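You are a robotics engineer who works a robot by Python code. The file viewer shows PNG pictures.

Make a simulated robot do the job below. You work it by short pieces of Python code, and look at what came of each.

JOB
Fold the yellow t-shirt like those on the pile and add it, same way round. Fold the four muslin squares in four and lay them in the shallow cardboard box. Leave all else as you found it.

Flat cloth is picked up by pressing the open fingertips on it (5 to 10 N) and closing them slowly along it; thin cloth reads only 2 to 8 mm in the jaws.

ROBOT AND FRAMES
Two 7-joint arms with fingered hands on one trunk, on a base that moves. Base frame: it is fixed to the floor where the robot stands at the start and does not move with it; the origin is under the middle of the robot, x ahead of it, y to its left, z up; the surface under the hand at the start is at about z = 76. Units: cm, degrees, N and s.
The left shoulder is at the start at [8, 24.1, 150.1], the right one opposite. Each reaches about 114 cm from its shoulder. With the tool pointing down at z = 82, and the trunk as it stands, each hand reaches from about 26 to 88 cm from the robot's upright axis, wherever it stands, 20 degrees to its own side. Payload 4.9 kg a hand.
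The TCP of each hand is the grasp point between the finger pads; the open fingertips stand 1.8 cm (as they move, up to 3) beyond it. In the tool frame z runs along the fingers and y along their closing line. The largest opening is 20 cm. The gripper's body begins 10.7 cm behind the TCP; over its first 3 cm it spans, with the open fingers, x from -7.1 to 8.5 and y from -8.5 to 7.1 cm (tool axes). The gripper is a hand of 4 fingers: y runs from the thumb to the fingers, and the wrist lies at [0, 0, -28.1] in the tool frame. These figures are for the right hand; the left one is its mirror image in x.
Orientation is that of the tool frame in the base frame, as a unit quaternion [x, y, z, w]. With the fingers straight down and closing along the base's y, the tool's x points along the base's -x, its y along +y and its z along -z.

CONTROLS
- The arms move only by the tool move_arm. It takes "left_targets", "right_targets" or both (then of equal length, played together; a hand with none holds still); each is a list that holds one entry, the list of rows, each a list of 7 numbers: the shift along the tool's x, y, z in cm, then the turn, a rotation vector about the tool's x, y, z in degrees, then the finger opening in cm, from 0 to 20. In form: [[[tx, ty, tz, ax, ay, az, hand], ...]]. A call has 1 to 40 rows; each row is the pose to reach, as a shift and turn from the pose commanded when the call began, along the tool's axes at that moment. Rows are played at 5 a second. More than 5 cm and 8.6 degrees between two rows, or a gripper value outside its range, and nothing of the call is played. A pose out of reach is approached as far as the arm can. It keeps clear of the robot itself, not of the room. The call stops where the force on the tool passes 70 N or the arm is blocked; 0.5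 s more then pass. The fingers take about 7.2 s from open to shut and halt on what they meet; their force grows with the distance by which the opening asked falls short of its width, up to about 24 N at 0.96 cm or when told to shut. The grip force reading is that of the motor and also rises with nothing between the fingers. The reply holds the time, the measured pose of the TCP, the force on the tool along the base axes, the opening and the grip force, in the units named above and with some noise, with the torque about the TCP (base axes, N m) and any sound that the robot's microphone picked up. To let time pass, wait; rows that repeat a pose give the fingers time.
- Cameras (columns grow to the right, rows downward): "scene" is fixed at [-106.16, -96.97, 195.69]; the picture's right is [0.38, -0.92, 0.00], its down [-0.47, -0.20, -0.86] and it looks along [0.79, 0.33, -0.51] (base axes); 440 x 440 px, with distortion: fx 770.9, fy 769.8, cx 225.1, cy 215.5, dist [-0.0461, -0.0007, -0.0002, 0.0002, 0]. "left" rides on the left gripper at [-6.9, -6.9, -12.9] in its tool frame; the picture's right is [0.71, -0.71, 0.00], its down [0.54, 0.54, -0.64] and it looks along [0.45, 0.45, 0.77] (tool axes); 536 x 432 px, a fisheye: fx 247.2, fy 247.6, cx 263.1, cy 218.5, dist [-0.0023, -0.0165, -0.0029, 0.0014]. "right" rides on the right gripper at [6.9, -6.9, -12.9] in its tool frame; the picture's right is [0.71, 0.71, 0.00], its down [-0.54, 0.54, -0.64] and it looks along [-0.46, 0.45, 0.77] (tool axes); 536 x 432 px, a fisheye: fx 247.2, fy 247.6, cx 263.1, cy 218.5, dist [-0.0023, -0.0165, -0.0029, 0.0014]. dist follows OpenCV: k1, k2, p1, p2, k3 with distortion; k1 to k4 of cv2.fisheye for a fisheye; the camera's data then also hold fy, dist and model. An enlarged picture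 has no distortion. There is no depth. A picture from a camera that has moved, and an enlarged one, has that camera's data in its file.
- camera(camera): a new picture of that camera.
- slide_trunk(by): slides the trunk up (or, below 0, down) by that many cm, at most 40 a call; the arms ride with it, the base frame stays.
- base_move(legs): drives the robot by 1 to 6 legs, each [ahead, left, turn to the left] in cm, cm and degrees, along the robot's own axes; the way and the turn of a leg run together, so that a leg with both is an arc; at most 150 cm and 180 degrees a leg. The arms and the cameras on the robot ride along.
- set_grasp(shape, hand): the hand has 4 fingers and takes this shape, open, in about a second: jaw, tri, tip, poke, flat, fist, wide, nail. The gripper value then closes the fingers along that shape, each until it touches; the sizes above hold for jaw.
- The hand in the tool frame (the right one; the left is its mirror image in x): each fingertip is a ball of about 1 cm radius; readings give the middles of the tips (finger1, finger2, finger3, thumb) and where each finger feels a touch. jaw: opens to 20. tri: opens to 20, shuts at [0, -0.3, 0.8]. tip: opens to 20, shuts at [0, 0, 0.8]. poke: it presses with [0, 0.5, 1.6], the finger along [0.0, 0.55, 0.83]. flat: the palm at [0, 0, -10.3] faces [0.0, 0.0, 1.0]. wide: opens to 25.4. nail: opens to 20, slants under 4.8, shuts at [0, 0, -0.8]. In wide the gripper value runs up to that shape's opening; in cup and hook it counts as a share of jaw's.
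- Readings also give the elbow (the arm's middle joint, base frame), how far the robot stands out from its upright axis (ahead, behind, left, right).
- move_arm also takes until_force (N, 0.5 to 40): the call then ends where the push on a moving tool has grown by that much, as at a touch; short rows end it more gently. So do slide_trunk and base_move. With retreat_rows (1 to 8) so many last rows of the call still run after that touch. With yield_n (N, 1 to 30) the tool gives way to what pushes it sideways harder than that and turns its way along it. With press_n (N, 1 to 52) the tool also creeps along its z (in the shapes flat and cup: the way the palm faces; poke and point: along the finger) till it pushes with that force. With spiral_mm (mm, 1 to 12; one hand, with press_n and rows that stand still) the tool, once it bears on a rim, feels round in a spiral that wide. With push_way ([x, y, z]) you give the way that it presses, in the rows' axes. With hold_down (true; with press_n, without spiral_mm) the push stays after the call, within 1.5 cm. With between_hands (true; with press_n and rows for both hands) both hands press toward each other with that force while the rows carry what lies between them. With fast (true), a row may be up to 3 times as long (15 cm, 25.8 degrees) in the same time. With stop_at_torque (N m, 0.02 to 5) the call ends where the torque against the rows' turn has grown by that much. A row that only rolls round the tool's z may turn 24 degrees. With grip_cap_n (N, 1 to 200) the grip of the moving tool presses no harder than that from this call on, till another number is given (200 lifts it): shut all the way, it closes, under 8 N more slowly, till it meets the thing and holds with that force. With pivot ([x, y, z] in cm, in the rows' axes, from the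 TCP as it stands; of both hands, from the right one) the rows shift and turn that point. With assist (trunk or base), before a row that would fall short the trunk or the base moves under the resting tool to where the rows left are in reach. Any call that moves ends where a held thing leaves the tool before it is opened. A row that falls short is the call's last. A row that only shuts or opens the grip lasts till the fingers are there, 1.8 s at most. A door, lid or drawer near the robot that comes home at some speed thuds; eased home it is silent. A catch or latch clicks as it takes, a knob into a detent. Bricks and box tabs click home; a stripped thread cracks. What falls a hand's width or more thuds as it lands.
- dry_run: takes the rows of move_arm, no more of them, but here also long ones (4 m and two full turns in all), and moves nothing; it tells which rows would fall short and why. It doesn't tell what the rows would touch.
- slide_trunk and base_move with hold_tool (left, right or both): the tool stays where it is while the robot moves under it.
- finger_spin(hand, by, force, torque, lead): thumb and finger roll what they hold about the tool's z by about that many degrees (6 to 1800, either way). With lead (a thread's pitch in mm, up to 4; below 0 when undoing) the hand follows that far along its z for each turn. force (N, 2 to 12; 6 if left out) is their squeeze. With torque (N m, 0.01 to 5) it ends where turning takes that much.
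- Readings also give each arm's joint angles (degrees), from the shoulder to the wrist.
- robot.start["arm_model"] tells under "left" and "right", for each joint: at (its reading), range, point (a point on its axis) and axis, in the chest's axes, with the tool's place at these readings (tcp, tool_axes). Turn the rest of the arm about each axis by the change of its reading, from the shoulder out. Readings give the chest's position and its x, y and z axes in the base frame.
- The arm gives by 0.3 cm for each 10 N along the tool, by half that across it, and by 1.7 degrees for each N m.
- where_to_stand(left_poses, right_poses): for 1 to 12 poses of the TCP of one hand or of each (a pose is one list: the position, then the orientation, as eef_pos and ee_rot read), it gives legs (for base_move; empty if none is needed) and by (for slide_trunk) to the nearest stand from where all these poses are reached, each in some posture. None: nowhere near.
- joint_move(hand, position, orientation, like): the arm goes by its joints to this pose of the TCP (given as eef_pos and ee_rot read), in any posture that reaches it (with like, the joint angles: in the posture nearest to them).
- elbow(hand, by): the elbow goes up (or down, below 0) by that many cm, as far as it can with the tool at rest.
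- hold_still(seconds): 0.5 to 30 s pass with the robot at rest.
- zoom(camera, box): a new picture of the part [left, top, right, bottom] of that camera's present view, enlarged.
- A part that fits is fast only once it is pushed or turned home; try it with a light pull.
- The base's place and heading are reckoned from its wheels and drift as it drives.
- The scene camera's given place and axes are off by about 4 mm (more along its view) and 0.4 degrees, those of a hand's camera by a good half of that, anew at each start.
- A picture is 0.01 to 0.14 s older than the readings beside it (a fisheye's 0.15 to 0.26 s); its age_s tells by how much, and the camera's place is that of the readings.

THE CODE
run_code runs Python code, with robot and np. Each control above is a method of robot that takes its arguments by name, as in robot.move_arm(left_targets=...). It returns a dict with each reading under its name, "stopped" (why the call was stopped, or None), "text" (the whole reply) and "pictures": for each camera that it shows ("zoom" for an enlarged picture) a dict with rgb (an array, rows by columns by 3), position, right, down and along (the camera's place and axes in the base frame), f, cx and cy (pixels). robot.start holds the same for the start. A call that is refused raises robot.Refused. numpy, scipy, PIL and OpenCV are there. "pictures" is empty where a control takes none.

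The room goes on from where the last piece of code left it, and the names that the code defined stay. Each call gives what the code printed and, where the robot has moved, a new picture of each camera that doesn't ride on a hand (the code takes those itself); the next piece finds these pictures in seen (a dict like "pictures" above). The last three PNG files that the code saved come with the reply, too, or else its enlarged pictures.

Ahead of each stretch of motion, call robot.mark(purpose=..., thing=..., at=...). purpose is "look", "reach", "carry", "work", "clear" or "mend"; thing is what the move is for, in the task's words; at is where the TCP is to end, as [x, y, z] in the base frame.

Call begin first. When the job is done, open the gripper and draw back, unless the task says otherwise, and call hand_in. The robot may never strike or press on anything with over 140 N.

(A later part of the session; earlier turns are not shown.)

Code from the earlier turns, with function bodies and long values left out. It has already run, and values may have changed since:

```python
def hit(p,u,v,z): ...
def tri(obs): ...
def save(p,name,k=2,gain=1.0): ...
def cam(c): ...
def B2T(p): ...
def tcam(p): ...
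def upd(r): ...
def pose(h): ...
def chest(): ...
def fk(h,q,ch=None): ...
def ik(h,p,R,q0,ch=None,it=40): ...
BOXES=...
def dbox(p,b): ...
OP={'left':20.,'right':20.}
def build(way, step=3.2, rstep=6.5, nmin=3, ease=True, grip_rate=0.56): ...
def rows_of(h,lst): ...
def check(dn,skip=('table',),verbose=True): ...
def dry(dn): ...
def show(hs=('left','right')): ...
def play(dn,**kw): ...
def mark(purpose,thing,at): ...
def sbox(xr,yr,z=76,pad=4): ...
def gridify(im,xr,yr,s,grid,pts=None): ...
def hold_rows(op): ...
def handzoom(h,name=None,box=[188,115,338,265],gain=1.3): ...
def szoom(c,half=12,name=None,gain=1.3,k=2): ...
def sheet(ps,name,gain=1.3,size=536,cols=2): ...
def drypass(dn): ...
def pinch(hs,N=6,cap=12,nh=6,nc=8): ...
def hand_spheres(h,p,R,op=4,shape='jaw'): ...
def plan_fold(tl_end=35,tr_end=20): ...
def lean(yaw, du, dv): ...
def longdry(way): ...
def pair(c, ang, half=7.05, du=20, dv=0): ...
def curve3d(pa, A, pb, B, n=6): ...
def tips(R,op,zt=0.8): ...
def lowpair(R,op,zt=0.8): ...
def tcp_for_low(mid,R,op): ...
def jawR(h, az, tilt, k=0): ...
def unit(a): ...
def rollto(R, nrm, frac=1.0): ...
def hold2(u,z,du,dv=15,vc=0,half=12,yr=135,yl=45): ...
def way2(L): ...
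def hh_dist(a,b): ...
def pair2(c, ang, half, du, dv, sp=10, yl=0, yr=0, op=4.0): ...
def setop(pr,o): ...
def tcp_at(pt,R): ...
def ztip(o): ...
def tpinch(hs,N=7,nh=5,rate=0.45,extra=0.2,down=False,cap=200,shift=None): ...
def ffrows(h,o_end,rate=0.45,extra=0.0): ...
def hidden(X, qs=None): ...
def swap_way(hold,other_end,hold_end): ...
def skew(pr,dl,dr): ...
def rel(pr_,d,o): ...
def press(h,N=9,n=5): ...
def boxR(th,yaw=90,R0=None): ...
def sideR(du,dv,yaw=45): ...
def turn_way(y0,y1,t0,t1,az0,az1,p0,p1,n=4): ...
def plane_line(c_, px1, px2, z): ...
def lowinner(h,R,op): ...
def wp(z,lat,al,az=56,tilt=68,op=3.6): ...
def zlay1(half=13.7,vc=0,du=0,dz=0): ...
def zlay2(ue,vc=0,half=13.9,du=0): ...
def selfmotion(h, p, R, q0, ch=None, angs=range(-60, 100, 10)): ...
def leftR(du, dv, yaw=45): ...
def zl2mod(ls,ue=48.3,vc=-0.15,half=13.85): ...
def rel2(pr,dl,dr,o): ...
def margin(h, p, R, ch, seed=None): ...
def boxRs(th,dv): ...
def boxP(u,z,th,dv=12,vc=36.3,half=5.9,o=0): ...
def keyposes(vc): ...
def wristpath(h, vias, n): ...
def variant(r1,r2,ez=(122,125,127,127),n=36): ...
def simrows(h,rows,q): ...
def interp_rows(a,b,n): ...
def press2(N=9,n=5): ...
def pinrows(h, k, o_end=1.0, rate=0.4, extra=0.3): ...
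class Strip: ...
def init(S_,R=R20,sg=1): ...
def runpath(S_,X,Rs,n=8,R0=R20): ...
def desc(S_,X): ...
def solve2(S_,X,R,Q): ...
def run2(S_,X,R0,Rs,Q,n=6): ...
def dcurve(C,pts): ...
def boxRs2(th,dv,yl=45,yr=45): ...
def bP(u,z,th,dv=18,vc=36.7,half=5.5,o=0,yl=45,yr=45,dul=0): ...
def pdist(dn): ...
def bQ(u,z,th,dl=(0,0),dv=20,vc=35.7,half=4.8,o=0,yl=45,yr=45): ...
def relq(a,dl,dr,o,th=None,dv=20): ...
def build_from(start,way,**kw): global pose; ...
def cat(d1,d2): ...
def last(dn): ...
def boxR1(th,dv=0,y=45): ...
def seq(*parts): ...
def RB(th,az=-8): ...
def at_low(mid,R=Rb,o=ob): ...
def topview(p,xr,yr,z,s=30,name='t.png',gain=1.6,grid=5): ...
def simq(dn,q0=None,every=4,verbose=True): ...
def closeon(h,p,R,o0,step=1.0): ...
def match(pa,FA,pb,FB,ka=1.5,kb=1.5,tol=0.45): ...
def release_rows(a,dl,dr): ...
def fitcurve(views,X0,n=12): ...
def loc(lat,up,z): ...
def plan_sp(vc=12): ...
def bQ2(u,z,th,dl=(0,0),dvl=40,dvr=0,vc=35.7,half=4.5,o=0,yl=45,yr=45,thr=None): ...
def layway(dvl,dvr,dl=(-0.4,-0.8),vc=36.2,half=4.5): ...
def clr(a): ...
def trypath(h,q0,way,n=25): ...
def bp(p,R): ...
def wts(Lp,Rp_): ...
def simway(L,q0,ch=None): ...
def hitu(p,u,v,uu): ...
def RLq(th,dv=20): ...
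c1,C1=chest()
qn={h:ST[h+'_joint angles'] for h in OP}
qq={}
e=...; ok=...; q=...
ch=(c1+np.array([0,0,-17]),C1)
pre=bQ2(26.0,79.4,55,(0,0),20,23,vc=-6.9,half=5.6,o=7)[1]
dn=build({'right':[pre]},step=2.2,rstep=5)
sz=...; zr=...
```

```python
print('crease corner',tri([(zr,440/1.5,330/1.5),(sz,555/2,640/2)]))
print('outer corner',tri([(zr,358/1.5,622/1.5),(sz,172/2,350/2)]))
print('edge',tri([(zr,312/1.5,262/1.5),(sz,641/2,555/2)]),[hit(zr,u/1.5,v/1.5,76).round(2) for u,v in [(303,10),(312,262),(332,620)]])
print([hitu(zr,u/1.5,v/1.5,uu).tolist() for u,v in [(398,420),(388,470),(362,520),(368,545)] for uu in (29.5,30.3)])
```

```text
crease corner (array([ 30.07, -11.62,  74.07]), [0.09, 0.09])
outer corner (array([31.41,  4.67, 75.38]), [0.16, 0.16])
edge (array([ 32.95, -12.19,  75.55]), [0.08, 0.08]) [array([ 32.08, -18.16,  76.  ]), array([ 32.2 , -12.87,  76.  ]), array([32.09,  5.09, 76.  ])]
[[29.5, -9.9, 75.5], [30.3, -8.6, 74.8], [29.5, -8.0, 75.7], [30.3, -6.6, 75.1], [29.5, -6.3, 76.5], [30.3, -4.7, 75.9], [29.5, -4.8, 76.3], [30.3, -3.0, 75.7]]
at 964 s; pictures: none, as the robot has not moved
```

```python
BOXES['table']=([32.25,-41.5,73.4],[96.3,56,76]);BOXES['drawer']=([34.0,-33,66],[90,44,73.4]);BOXES['handle']=([30.5,-3,68.3],[34,13.5,71.0])
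def edge_rows(R,v,mid0,mid1,o0=7.5,o1=2.3,rate=0.55,pw=1.0):
    # low pair's middle goes from mid0 (u,z) to mid1 while the fingers close
    n=int(np.ceil((o0-o1)/rate));out=[]
    for i in range(1,n+1):
        f=i/n;o=o0+(o1-o0)*f;m=np.array([mid0[0]+(mid1[0]-mid0[0])*f,0,mid0[1]+(mid1[1]-mid0[1])*f**pw])
        out.append((tcp_lp(R,o,m,v),R,float(o)))
    return out
def lp2(R,o):
    T=tips(R,o,0.8 if o>3 else 0.55);i=np.argsort(T[:,2])[:2];return T[i].mean(0)
def tcp_lp(R,o,m,v):
    t=np.array(m,float)-lp2(R,o);t[1]=v-0.6*R.apply([0,0,1])[1];return t
def tabclr(h,rows):
    return [round(float(min((dbox(C,BOXES[k])-r).min() for k in ('table','drawer','handle'))),1) for C,r in [hand_spheres(h,*a) for a in rows]]
for az,th in [(23,55),(17,57)]:
    R=bQ2(0,0,th,dvr=az)[1][1];vP=-10.1
    a=(tcp_lp(R,7.5,(27.8,0,72.9),vP-0.3),R,7.5);b=(tcp_lp(R,7.5,(29.9,0,72.7),vP),R,7.5)
    dn=build({'right':[a,b]},step=1.6,rstep=5);rows=edge_rows(R,vP,(29.9,72.7),(30.6,76.2))
    dn['right']+=rows+[(rows[-1][0],R,o) for o in (1.5,0,0)]
    print(az,th,tabclr('right',[(p_,R_,max(o_,1)) for p_,R_,o_ in dn['right']]));simq(dn,every=99);print(dry(dn)[:100])
    for p_,R_,o_ in [b,rows[3],rows[6],rows[-1]]: print(round(o_,1),(p_+tips(R_,o_)).round(1).tolist())
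```

```text
23 55 [3.9, 2.6, 1.4, 0.8, 0.5, 0.5, 0.4, 0.5, 0.4, 0.3, 0.2, 0.2, 0.2, 0.2, 0.2, -0.0, -0.0, -0.1, -0.1, -0.1]
 sim right margin 9 err 0.0 [[87, 48, -131, 129, -3, -45, -75]]
every row is in reach
right fingertips at the last pose, as now bent (base frame): [[26.1, -21.1, 74
7.5 [[31.0, -13.1, 71.9], [28.8, -6.9, 73.5], [32.7, -6.9, 79.0], [34.8, -13.1, 77.4]]
5.4 [[31.0, -12.4, 73.5], [29.3, -7.6, 74.7], [32.3, -7.6, 79.0], [34.0, -12.4, 77.8]]
3.9 [[31.1, -11.9, 74.7], [29.7, -8.1, 75.6], [32.1, -8.1, 79.0], [33.4, -11.9, 78.1]]
2.3 [[31.3, -11.4, 75.7], [30.3, -8.6, 76.4], [32.0, -8.6, 78.9], [33.0, -11.4, 78.2]]
17 57 [4.0, 2.8, 1.8, 1.1, 0.9, 0.8, 0.8, 0.7, 0.6, 0.5, 0.4, 0.4, 0.4, 0.4, 0.3, 0.1, 0.1, -0.0, -0.0, -0.0]
 sim right margin 8 err 0.0 [[90, 42, -133, 130, -10, -52, -76]]
every row is in reach
right fingertips at the last pose, as now bent (base frame): [[25.9, -21.2, 74
7.5 [[30.7, -13.3, 72.2], [29.1, -6.8, 73.2], [32.7, -6.8, 78.9], [34.4, -13.3, 77.8]]
5.4 [[30.8, -12.6, 73.7], [29.5, -7.5, 74.5], [32.4, -7.5, 78.9], [33.7, -12.6, 78.1]]
3.9 [[30.9, -12.0, 74.8], [29.9, -8.1, 75.5], [32.1, -8.1, 79.0], [33.2, -12.0, 78.3]]
2.3 [[31.2, -11.5, 75.8], [30.4, -8.6, 76.3], [32.1, -8.6, 78.9], [32.8, -11.5, 78.4]]
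at 964 s; pictures: scene
```

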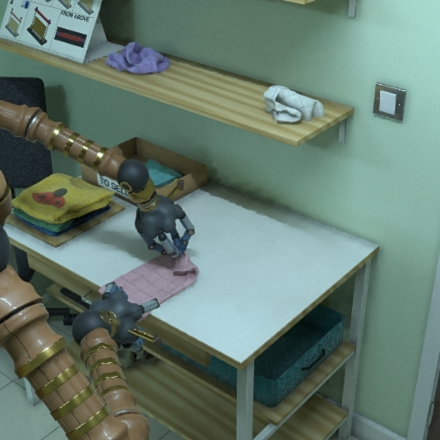

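```python
R=bQ2(0,0,57,dvr=17)[1][1];vP=-9.9
a=(tcp_lp(R,7.5,(27.8,0,72.9),vP-0.5),R,7.5);b=(tcp_lp(R,7.5,(29.9,0,72.7),vP),R,7.5)
dn=build({'right':[a,b]},step=1.6,rstep=5);rows=edge_rows(R,vP,(29.9,72.7),(30.45,76.35))
dn['right']+=rows+[(rows[-1][0]+np.array([-0.1,0,0.15]),R,o) for o in (1.5,0,0)]
print(tabclr('right',[(p_,R_,max(o_,1)) for p_,R_,o_ in dn['right']]))
if drypass(dn):
    mark('reach','pink muslin square, near crease corner',dn['right'][-1][0])
    r=play(dn);upd(robot.hold_still(seconds=0.5));show(['right'])
    pr=cam('right');PR=tcam(pr);sz=szoom((32,-6,77),12,'s.png');zr=handzoom('right','zr.png',gain=1.25)
```

```text
[4.0, 2.8, 1.7, 1.1, 0.9, 0.8, 0.8, 0.7, 0.6, 0.5, 0.5, 0.5, 0.5, 0.5, 0.4, 0.2, 0.2, 0.3, 0.3, 0.3]
 right: p[ 30.78 -10.14  78.01] z[ 0.8   0.29 -0.52] y[-0.56  0.68 -0.48] open 2.67 grip 23.5 F[ 2.  -1.9  2.5] elbow[-14. -54.  92.] q[  86   45 -134  131  -14  -54  -70]
 t 969.1 stopped None
at 969 s; pictures: scene, s.png, zr.png
```

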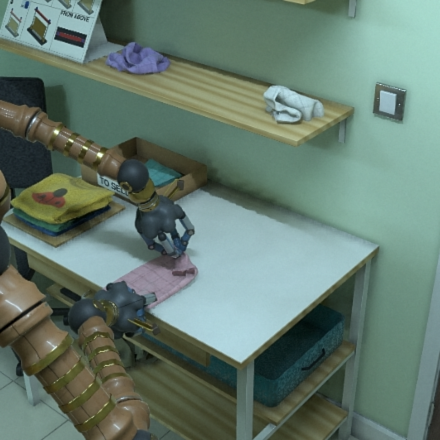

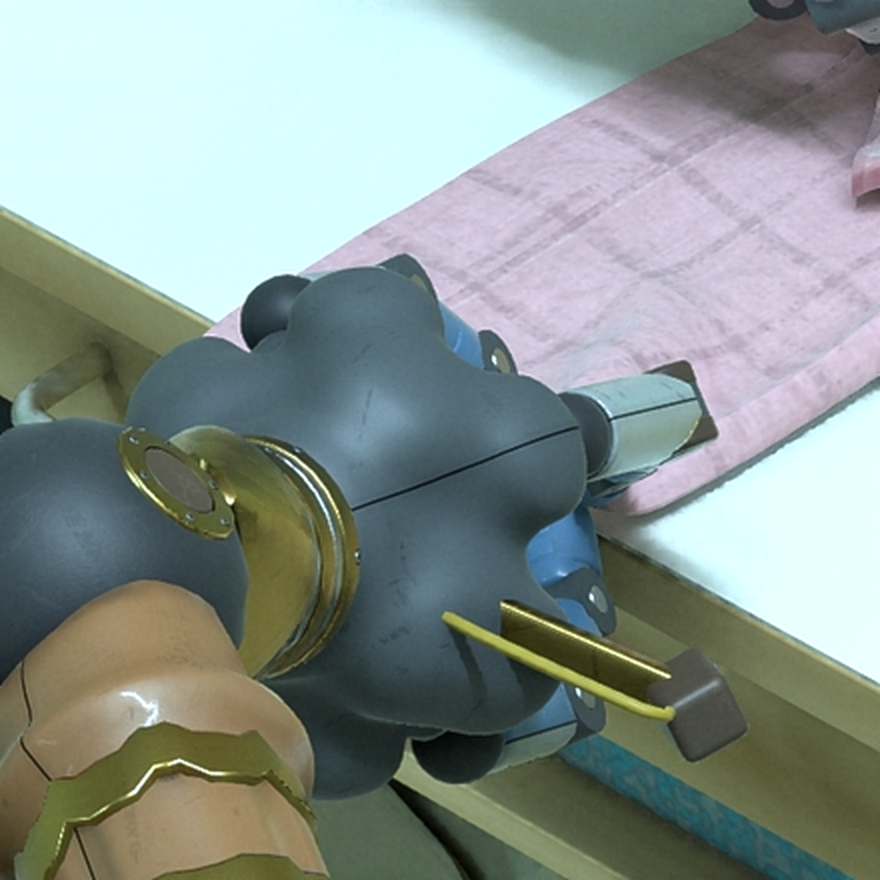

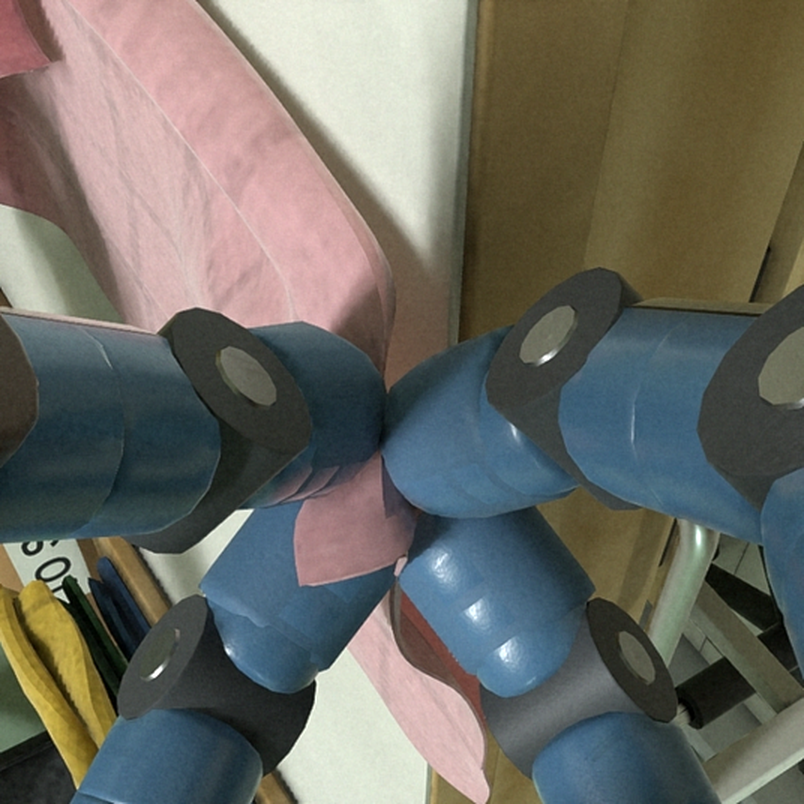

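```python
pL,RL=pose('left');p,R=pose('right')
d0=build({'left':[(pL+[-2.5,0,0],RL,0)],'right':[(p+[-2.6,-0.5,0],R,0)]},step=1.0,nmin=3)
e=last(d0);pR=e['right'];pL2=e['left'][0]
d1={'left':[(pL2+[0,0,0.15*i],RL,o) for i,o in enumerate([2.4,3.0,3.6,4.2])],'right':[pR]*4}
RLc=bQ2(0,0,57,dvl=25)[0][1]
way={'left':[(pL2+[0.8,1.5,5],RL,5),((45,5,90),RLq(32,16),6),((32,5,87),RLq(48,24),7),((24.5,3.0,78.5),RLc,7.2)],'right':[pR]*4}
dn=cat(cat(d0,d1),build_from(last(d1),way,step=3.0,rstep=6));res,hh=check(dn,skip=());qs=simq(dn,every=6);print(dry(dn)[:200])
```

```text
check left hand (1.4, 'table', 5) arm (23.4, 'shelf', 0) ikerr 0 q [  56.   64. -139.  134.  -25.  -64. -122.]
 check right hand (1.1, 'table', 0) arm (25.5, 'table', 0) ikerr 0 q [  89.   47. -138.  133.  -16.  -53.  -68.]
 rows 25 hand-hand (5.6, 24)
 sim left margin 8 err 0.0 [[19, 87, -113, 88, 64, -53, -145], [24, 92, -111, 94, 66, -53, -147], [46, 86, -114, 130, 24, -56, -126], [56, 65, -137, 135, -23, -64, -123], [56, 64, -139, 134, -25, -64, -122]]
 sim right margin 9 err 0.0 [[89, 47, -138, 133, -16, -53, -68], [89, 47, -138, 133, -16, -53, -68], [89, 47, -138, 133, -16, -53, -68], [89, 47, -138, 133, -16, -53, -68], [89, 47, -138, 133, -16, -53, -68]]
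every row is in reach
left fingertips at the last pose, as now bent (base frame): [[25.4, -3.9, 79.2], [24.5, -3.5, 77.4], [23.7, -4.8, 77.9], [24.5, -5.0, 79.3]]
right fingertips at the last pose, as
at 969 s; pictures: scene
```

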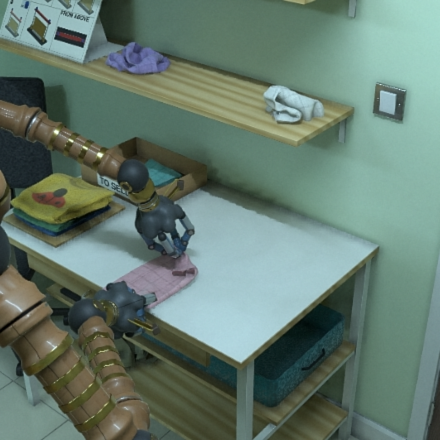

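```python
mark('work','pink muslin square, slide it toward the edge',d0['right'][-1][0])
r=play(d0);show()
pr=cam('right');PR=tcam(pr);save(pr,'r.png',2,1.25);sz=szoom((38,-3,77),16,'s.png');zr=handzoom('right','zr.png',box=[215,190,325,300],gain=1.25)
```

```text
left: p[51.9  -2.3  79.93] z[ 0.39 -0.14 -0.91] y[-0.61  0.7  -0.37] open 2.07 grip 23.9 F[-2.6  0.6  0.6] elbow[ 24.  36. 122.] q[  20   87 -113   89   64  -53 -145]
 right: p[ 28.13 -10.56  78.05] z[ 0.8   0.29 -0.52] y[-0.56  0.68 -0.48] open 2.55 grip 24.1 F[ 1.6 -2.3  3.5] elbow[-16. -54.  93.] q[  89   47 -138  134  -16  -54  -68]
 t 970.8 stopped None
at 971 s; pictures: scene, r.png, s.png, zr.png
```

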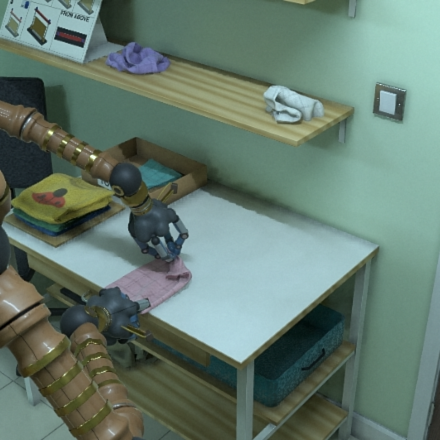

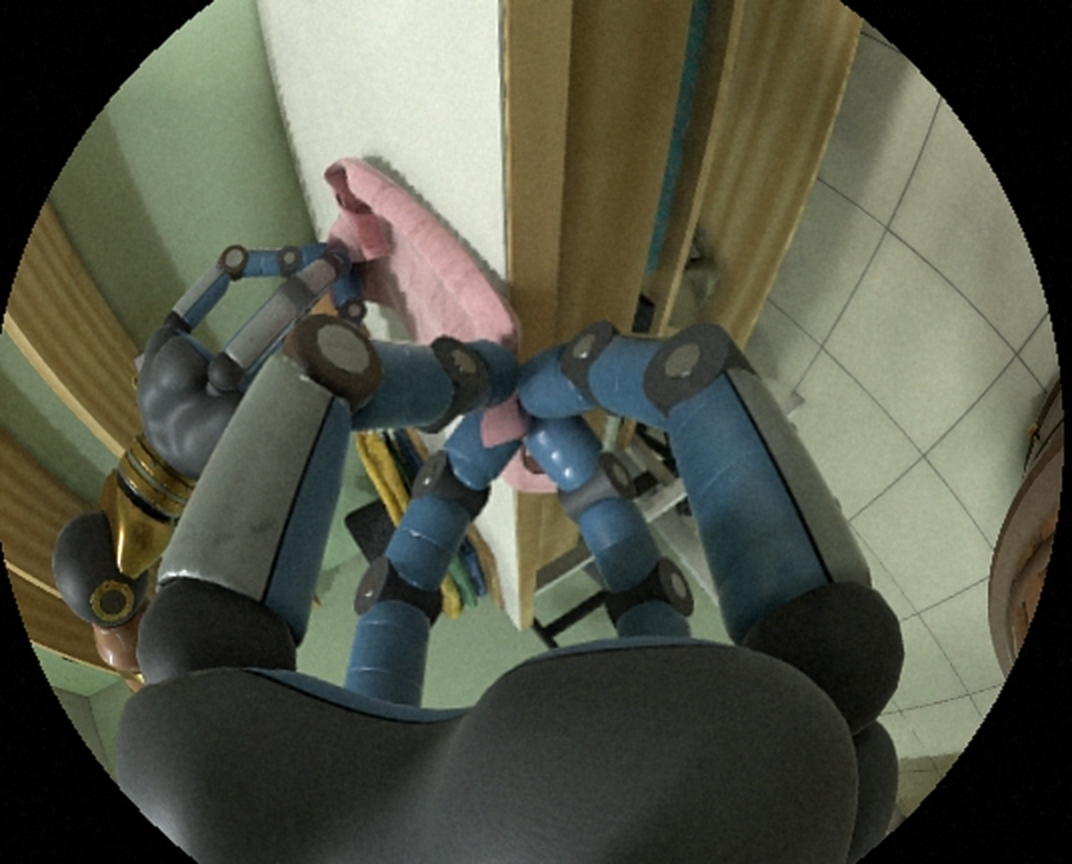

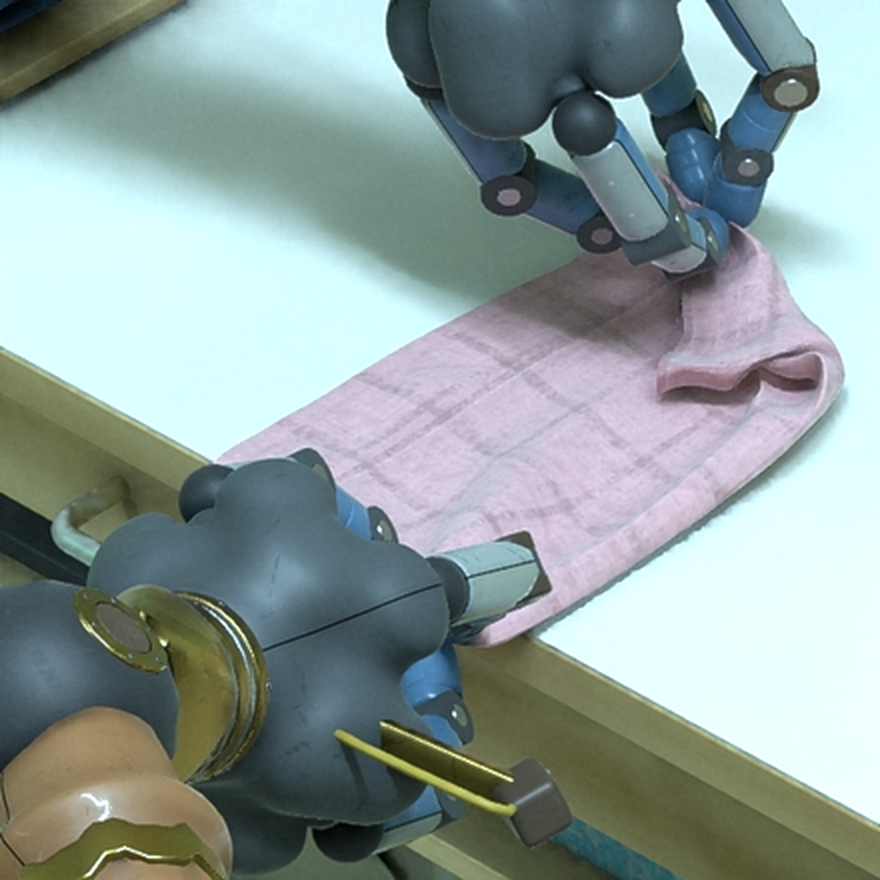

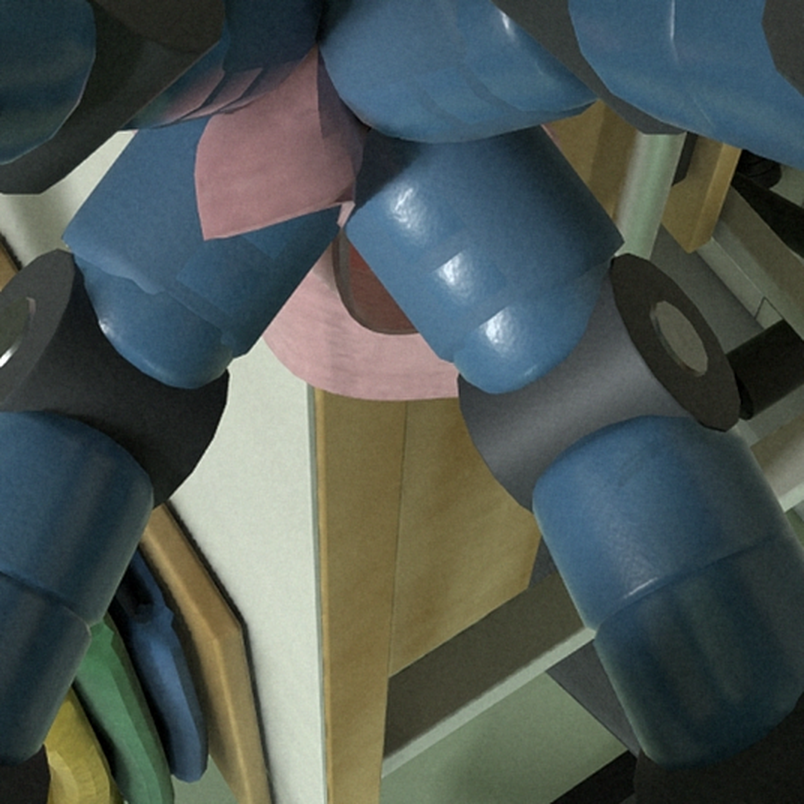

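```python
pL2,RL=pose('left')
d1={'left':[(pL2+[0,0,0.15*i],RL,o) for i,o in enumerate([2.4,3.0,3.6,4.2])]}
way={'left':[(pL2+[0.8,1.5,5],RL,5),((45,5,90),RLq(32,16),6),((32,5,87),RLq(48,24),7),((24.0,3.0,78.8),RLc,7.2)]}
dn=cat(d1,build_from(last(d1),way,step=3.0,rstep=6));res,hh=check(dn,skip=())
if hh[0]>=1 and drypass(dn):
    mark('reach','pink muslin square, near hem corners',dn['left'][-1][0])
    r=play(dn);upd(robot.hold_still(seconds=0.5));show()
    pl=cam('left');PL=tcam(pl);save(pl,'l.png',2,1.25);sz=szoom((40,-3,77),17,'s.png');zl=handzoom('left','zl.png',box=[178,95,358,275],gain=1.25)
```

```text
check left hand (1.4, 'table', 0) arm (23.8, 'shelf', 5) ikerr 0 q [  56.   63. -139.  134.  -26.  -65. -123.]
 rows 20 hand-hand (5.5, 19)
 left: p[24.03  2.99 78.86] z[ 0.76 -0.42 -0.5 ] y[-0.14  0.64 -0.75] open 7.08 grip 0.1 F[-1.6  2.6  1.9] elbow[  4.  55. 103.] q[  57   64 -140  135  -25  -65 -123]
 right: p[ 28.15 -10.52  78.06] z[ 0.8   0.29 -0.52] y[-0.56  0.68 -0.48] open 2.55 grip 23.5 F[ 2.2 -2.7  1.8] elbow[-16. -54.  93.] q[  89   47 -138  133  -16  -54  -68]
 t 976.4 stopped None
at 976 s; pictures: scene, l.png, s.png, zl.png
```

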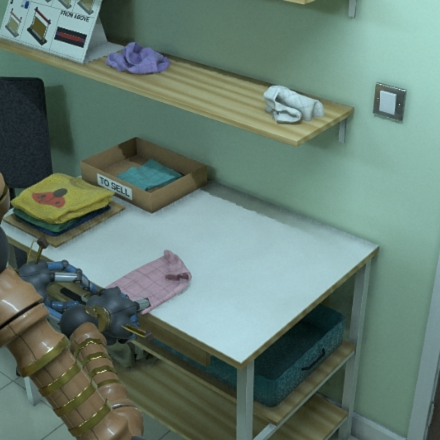

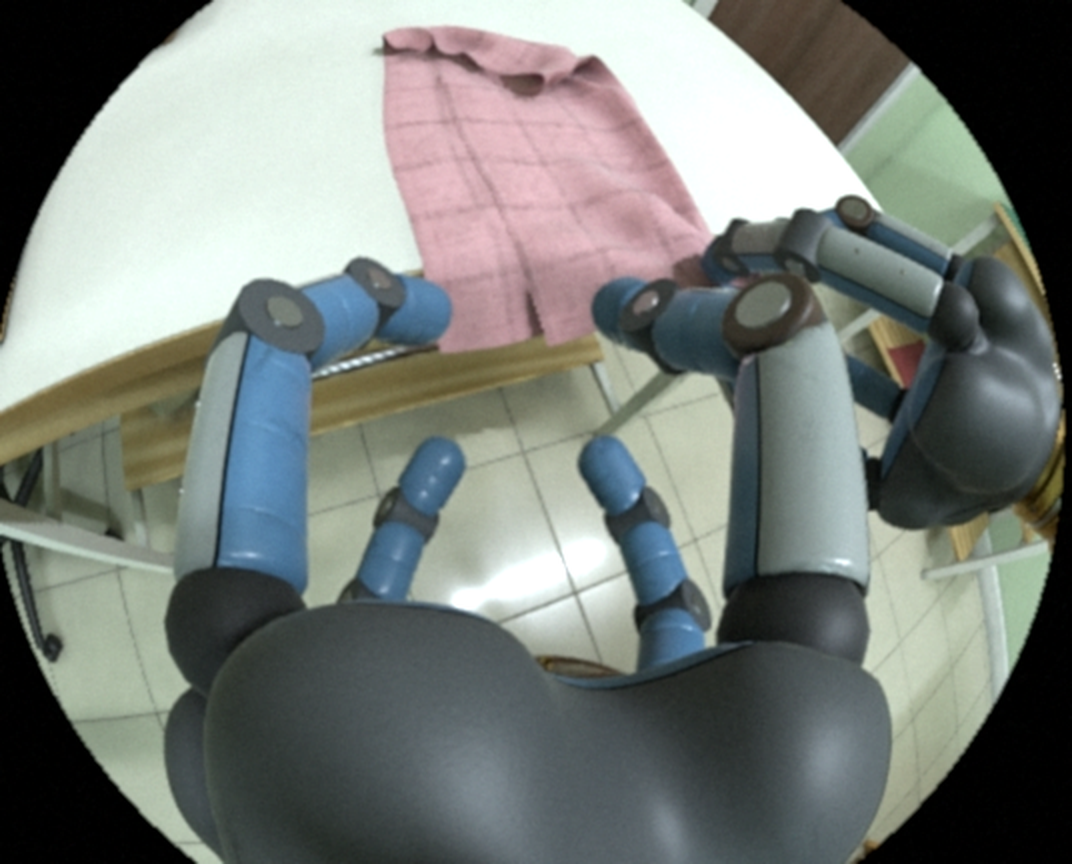

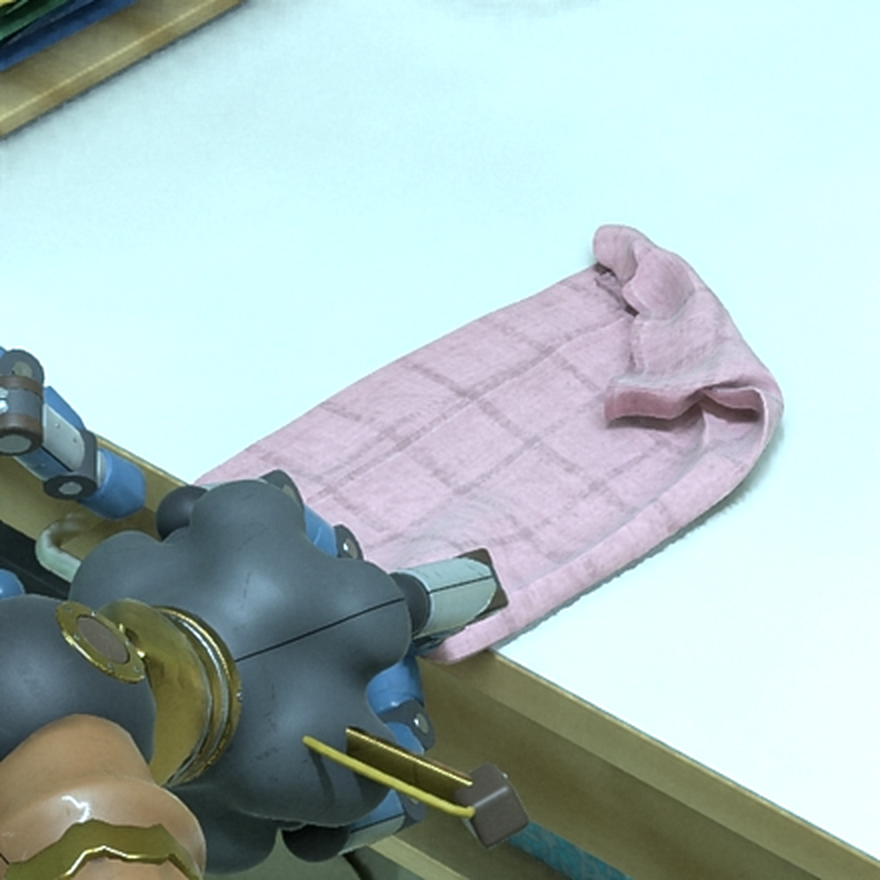

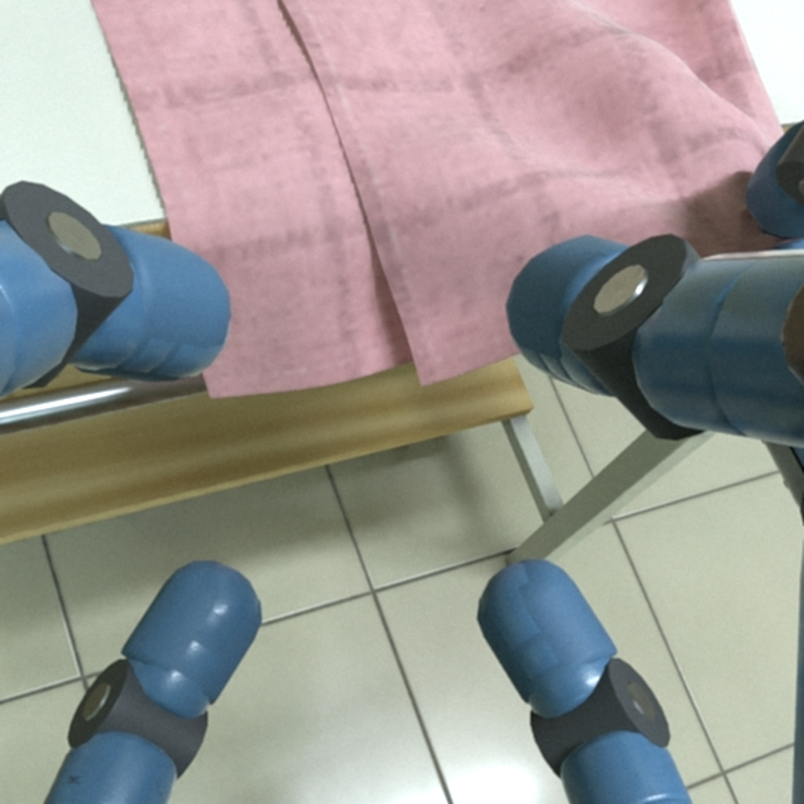

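```python
topview(PL,(24,62),(-20,10),76.6,s=25,name='t1.png',gain=1.25,grid=5)
print([hit(zl,u/1.5,v/1.5,76.3).round(1).tolist() for u,v in [(168,222),(92,0)]],[hit(zl,u/1.5,v/1.5,77).round(1).tolist() for u,v in [(355,195),(280,0)]])
for uu in (29.5,30.5,31.3): print(uu,hitu(zl,210/1.5,397/1.5,uu),hitu(zl,422/1.5,385/1.5,uu))
print([hit(sz,u/2,v/2,76.6).round(1).tolist() for u,v in [(400,360),(458,398),(520,302),(560,345),(700,535),(600,598)]])
```

```text
[[32.3, 4.0, 76.3], [38.3, 3.9, 76.3]] [[31.7, 0.1, 77.0], [37.1, -0.1, 77.0]]
29.5 [29.5  3.8 73.5] [29.5 -2.4 71.4]
30.5 [30.5  3.3 71.5] [30.5 -3.4 69.2]
31.3 [31.3  2.9 69.9] [31.3 -4.3 67.4]
[[43.3, 2.7, 76.6], [42.9, -0.9, 76.6], [49.3, 1.8, 76.6], [48.1, -1.5, 76.6], [42.1, -14.3, 76.6], [36.8, -14.0, 76.6]]
at 976 s; pictures: t1.png
```

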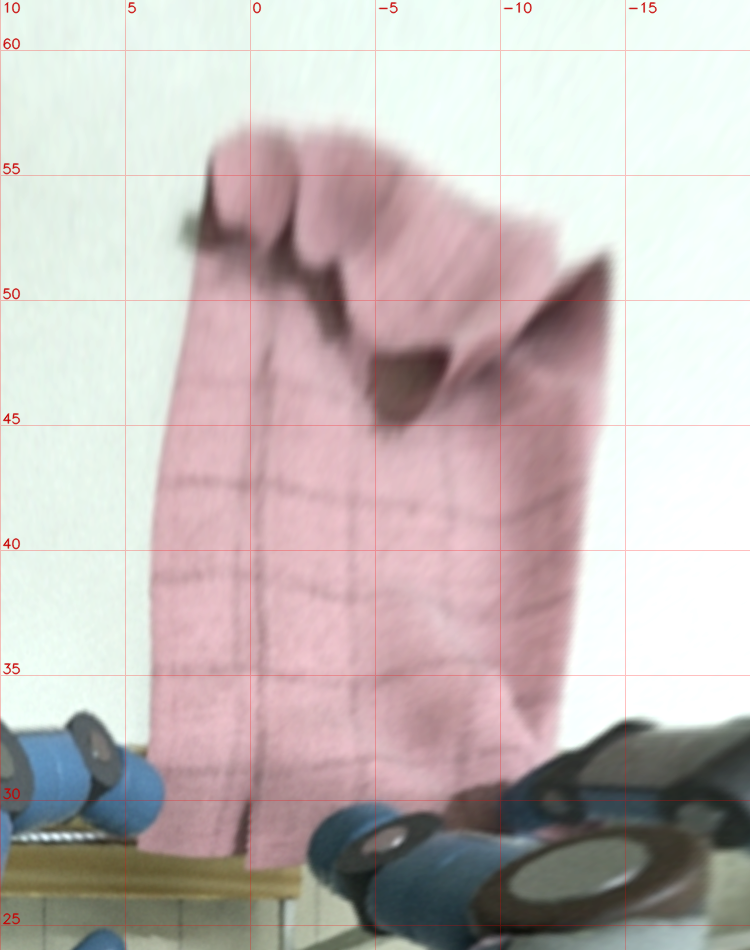

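```python
p,R=pose('right');pL,RL=pose('left')
Rd=RB(48,-14);od=6.0
mid=np.array((36.6,-4.9,78.6))
print((tcp_for_low(mid,Rd,od)+tips(Rd,od)).round(1))
ez=R.apply([0,0,1])
d1={'right':[(p+np.array([0,0,-0.12*i]),R,o) for i,o in enumerate([2.9,3.5,4.1,4.7,5.3])],'left':[(pL+np.array([0.2,0,0.7])*(i+1),RL,7.2-0.2*i) for i in range(5)]}
Rr2=bQ2(0,0,57,dvr=18)[1][1]
way={'right':[((26,-13,78),R,6),((24.6,-15.0,78.3),Rr2,7),((24.6,-15.5,78.3),Rr2,7.5)],
     'left':[((29.5,0.5,84.5),Rd,od),(tcp_for_low(mid+[-0.5,0.5,2.2],Rd,od),Rd,od),(tcp_for_low(mid,Rd,od),Rd,od)]}
dn=cat(d1,build_from(last(d1),way,step=2.0,rstep=5));res,hh=check(dn,skip=());qs=simq(dn,every=99);print(dry(dn)[:200])
```

```text
[[35.9 -7.6 78.6]
 [37.3 -2.2 78.6]
 [41.  -3.1 82.8]
 [39.6 -8.6 82.8]]
 check right hand (2.3, 'table', 3) arm (27.2, 'table', 4) ikerr 0 q [  96.   55. -142.  137.  -17.  -47.  -65.]
 check left hand (1.6, 'table', 16) arm (23.7, 'pile', 16) ikerr 0 q [  30.   65. -110.  118.   10.  -79. -138.]
 rows 17 hand-hand (3.4, 13)
 sim right margin 4 err 0.0 [[96, 55, -142, 137, -17, -47, -65]]
 sim left margin 9 err 0.0 [[30, 65, -110, 118, 10, -79, -138]]
every row is in reach
left fingertips at the last pose, as now bent (base frame): [[38.8, -14.3, 83.1], [35.1, -12.0, 78.4], [31.9, -17.6, 78.4], [35.6, -19.9, 83.2]]
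right fingertips at the last pose
at 976 s; pictures: scene
```

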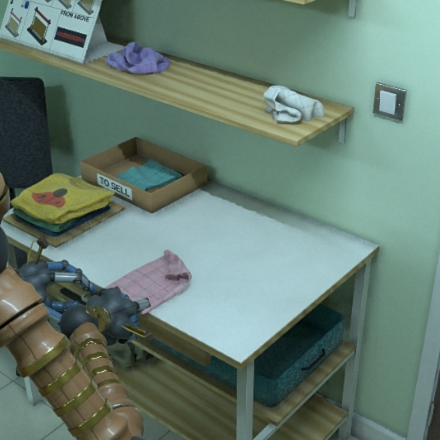

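```python
if hh[0]>=1 and drypass(dn):
    mark('mend','pink muslin square, upper layer out of line',dn['left'][-1][0])
    r=play(dn);r=press('left',N=7,n=4)
    pl=cam('left');PL=tcam(pl);pr=cam('right');PR=tcam(pr);save(pr,'r.png',2,1.25);sz=szoom((38,-3,77),15,'s.png');topview(PL,(24,62),(-20,10),76.6,s=25,name='t1.png',gain=1.25,grid=5)
```

```text
left: p[37.81 -5.28 80.83] z[ 0.72 -0.18 -0.67] y[-0.28  0.8  -0.53] open 5.97 grip 0.1 F[-1.6  2.8  1.4] elbow[ 17.  41. 105.] q[  30   64 -111  118    9  -79 -138]
 t 981.7 stopped None
  tips [[40.95, -3.17, 82.37], [37.3, -2.18, 78.15], [35.84, -7.77, 78.26], [39.58, -8.67, 82.38]]
at 982 s; pictures: scene, r.png, s.png, t1.png
```

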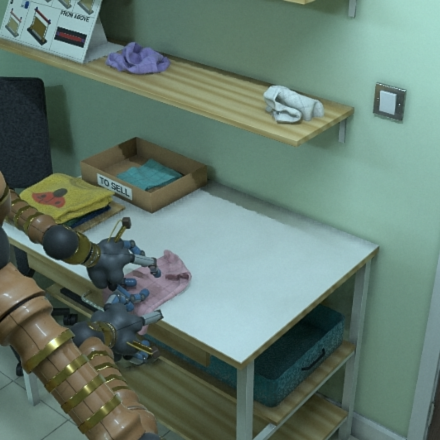

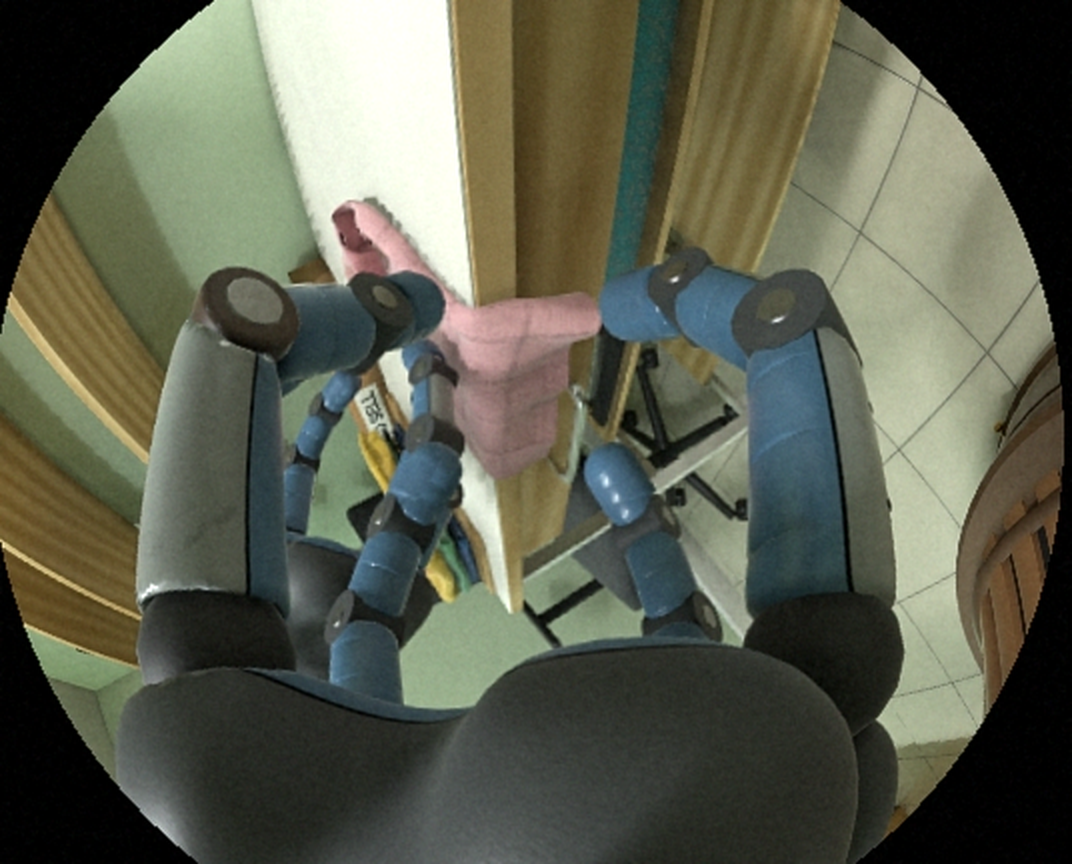

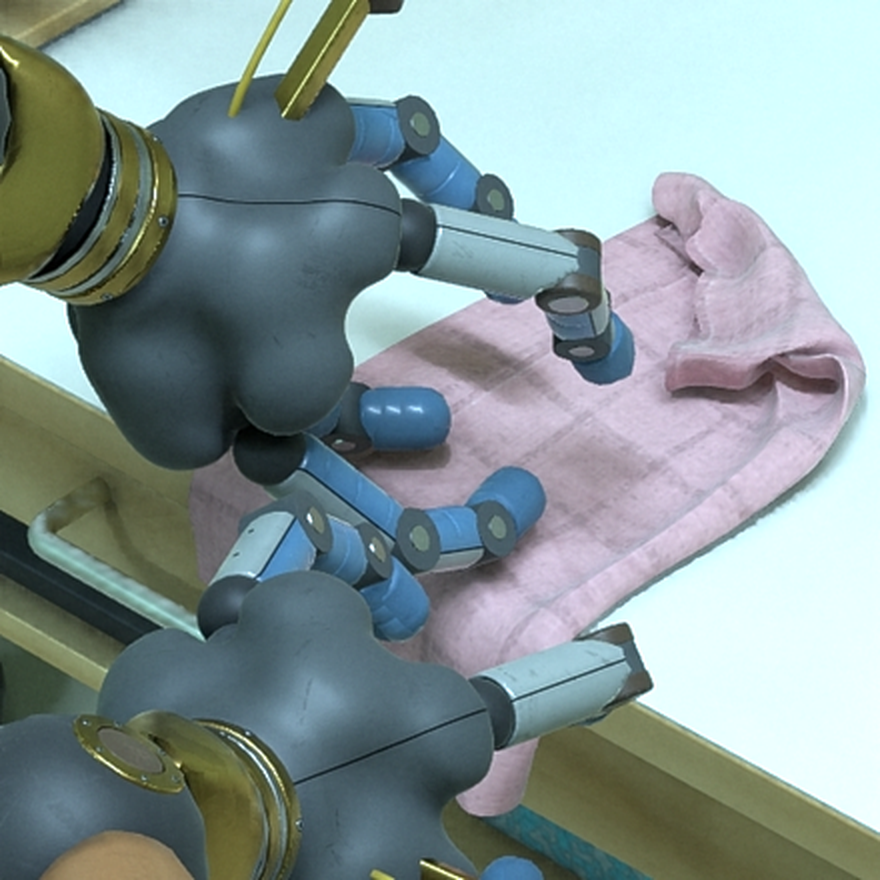

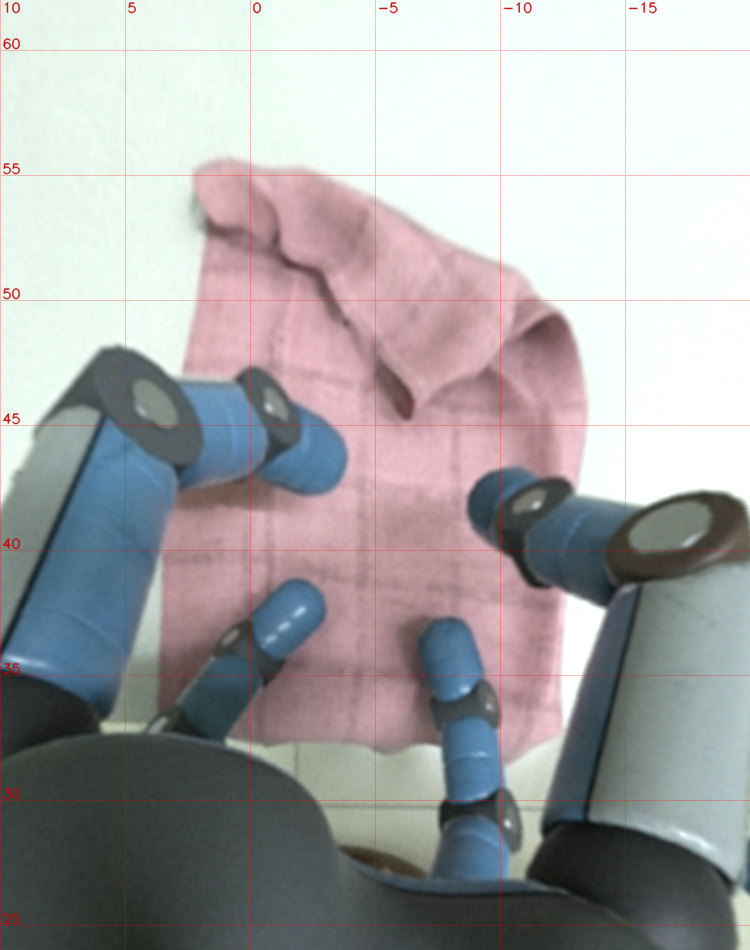

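```python
pL,RL=pose('left');pw=[float(x) for x in RL.inv().apply([0,0,-1])]
rows=[(pL,RL,od)]*3+[(pL+np.array([0,0.5*i,0]),RL,od) for i in range(1,8)]
mark('mend','pink muslin square, slide the upper layer into line',rows[-1][0])
r=upd(robot.move_arm(left_targets=[rows_of('left',rows)],press_n=7,push_way=pw));show(['left'])
p_,R_=pose('left');print((p_+R_.apply(np.array(r['left_fingertips']))).round(2).tolist())
pl=cam('left');PL=tcam(pl);pr=cam('right');PR=tcam(pr);save(pr,'r.png',2,1.25);sz=szoom((38,-3,77),15,'s.png');topview(PL,(24,62),(-20,10),76.6,s=25,name='t1.png',gain=1.25,grid=5)
```

```text
left: p[37.81 -1.8  79.8 ] z[ 0.72 -0.19 -0.67] y[-0.28  0.8  -0.53] open 5.97 grip 0.0 F[-3.   1.   1.1] elbow[ 15.  44. 106.] q[  35   66 -114  120    8  -76 -138]
 t 984.2 stopped None
[[40.95, 0.3, 81.34], [37.29, 1.3, 77.13], [35.83, -4.29, 77.22], [39.57, -5.19, 81.34]]
at 985 s; pictures: scene, r.png, s.png, t1.png
```

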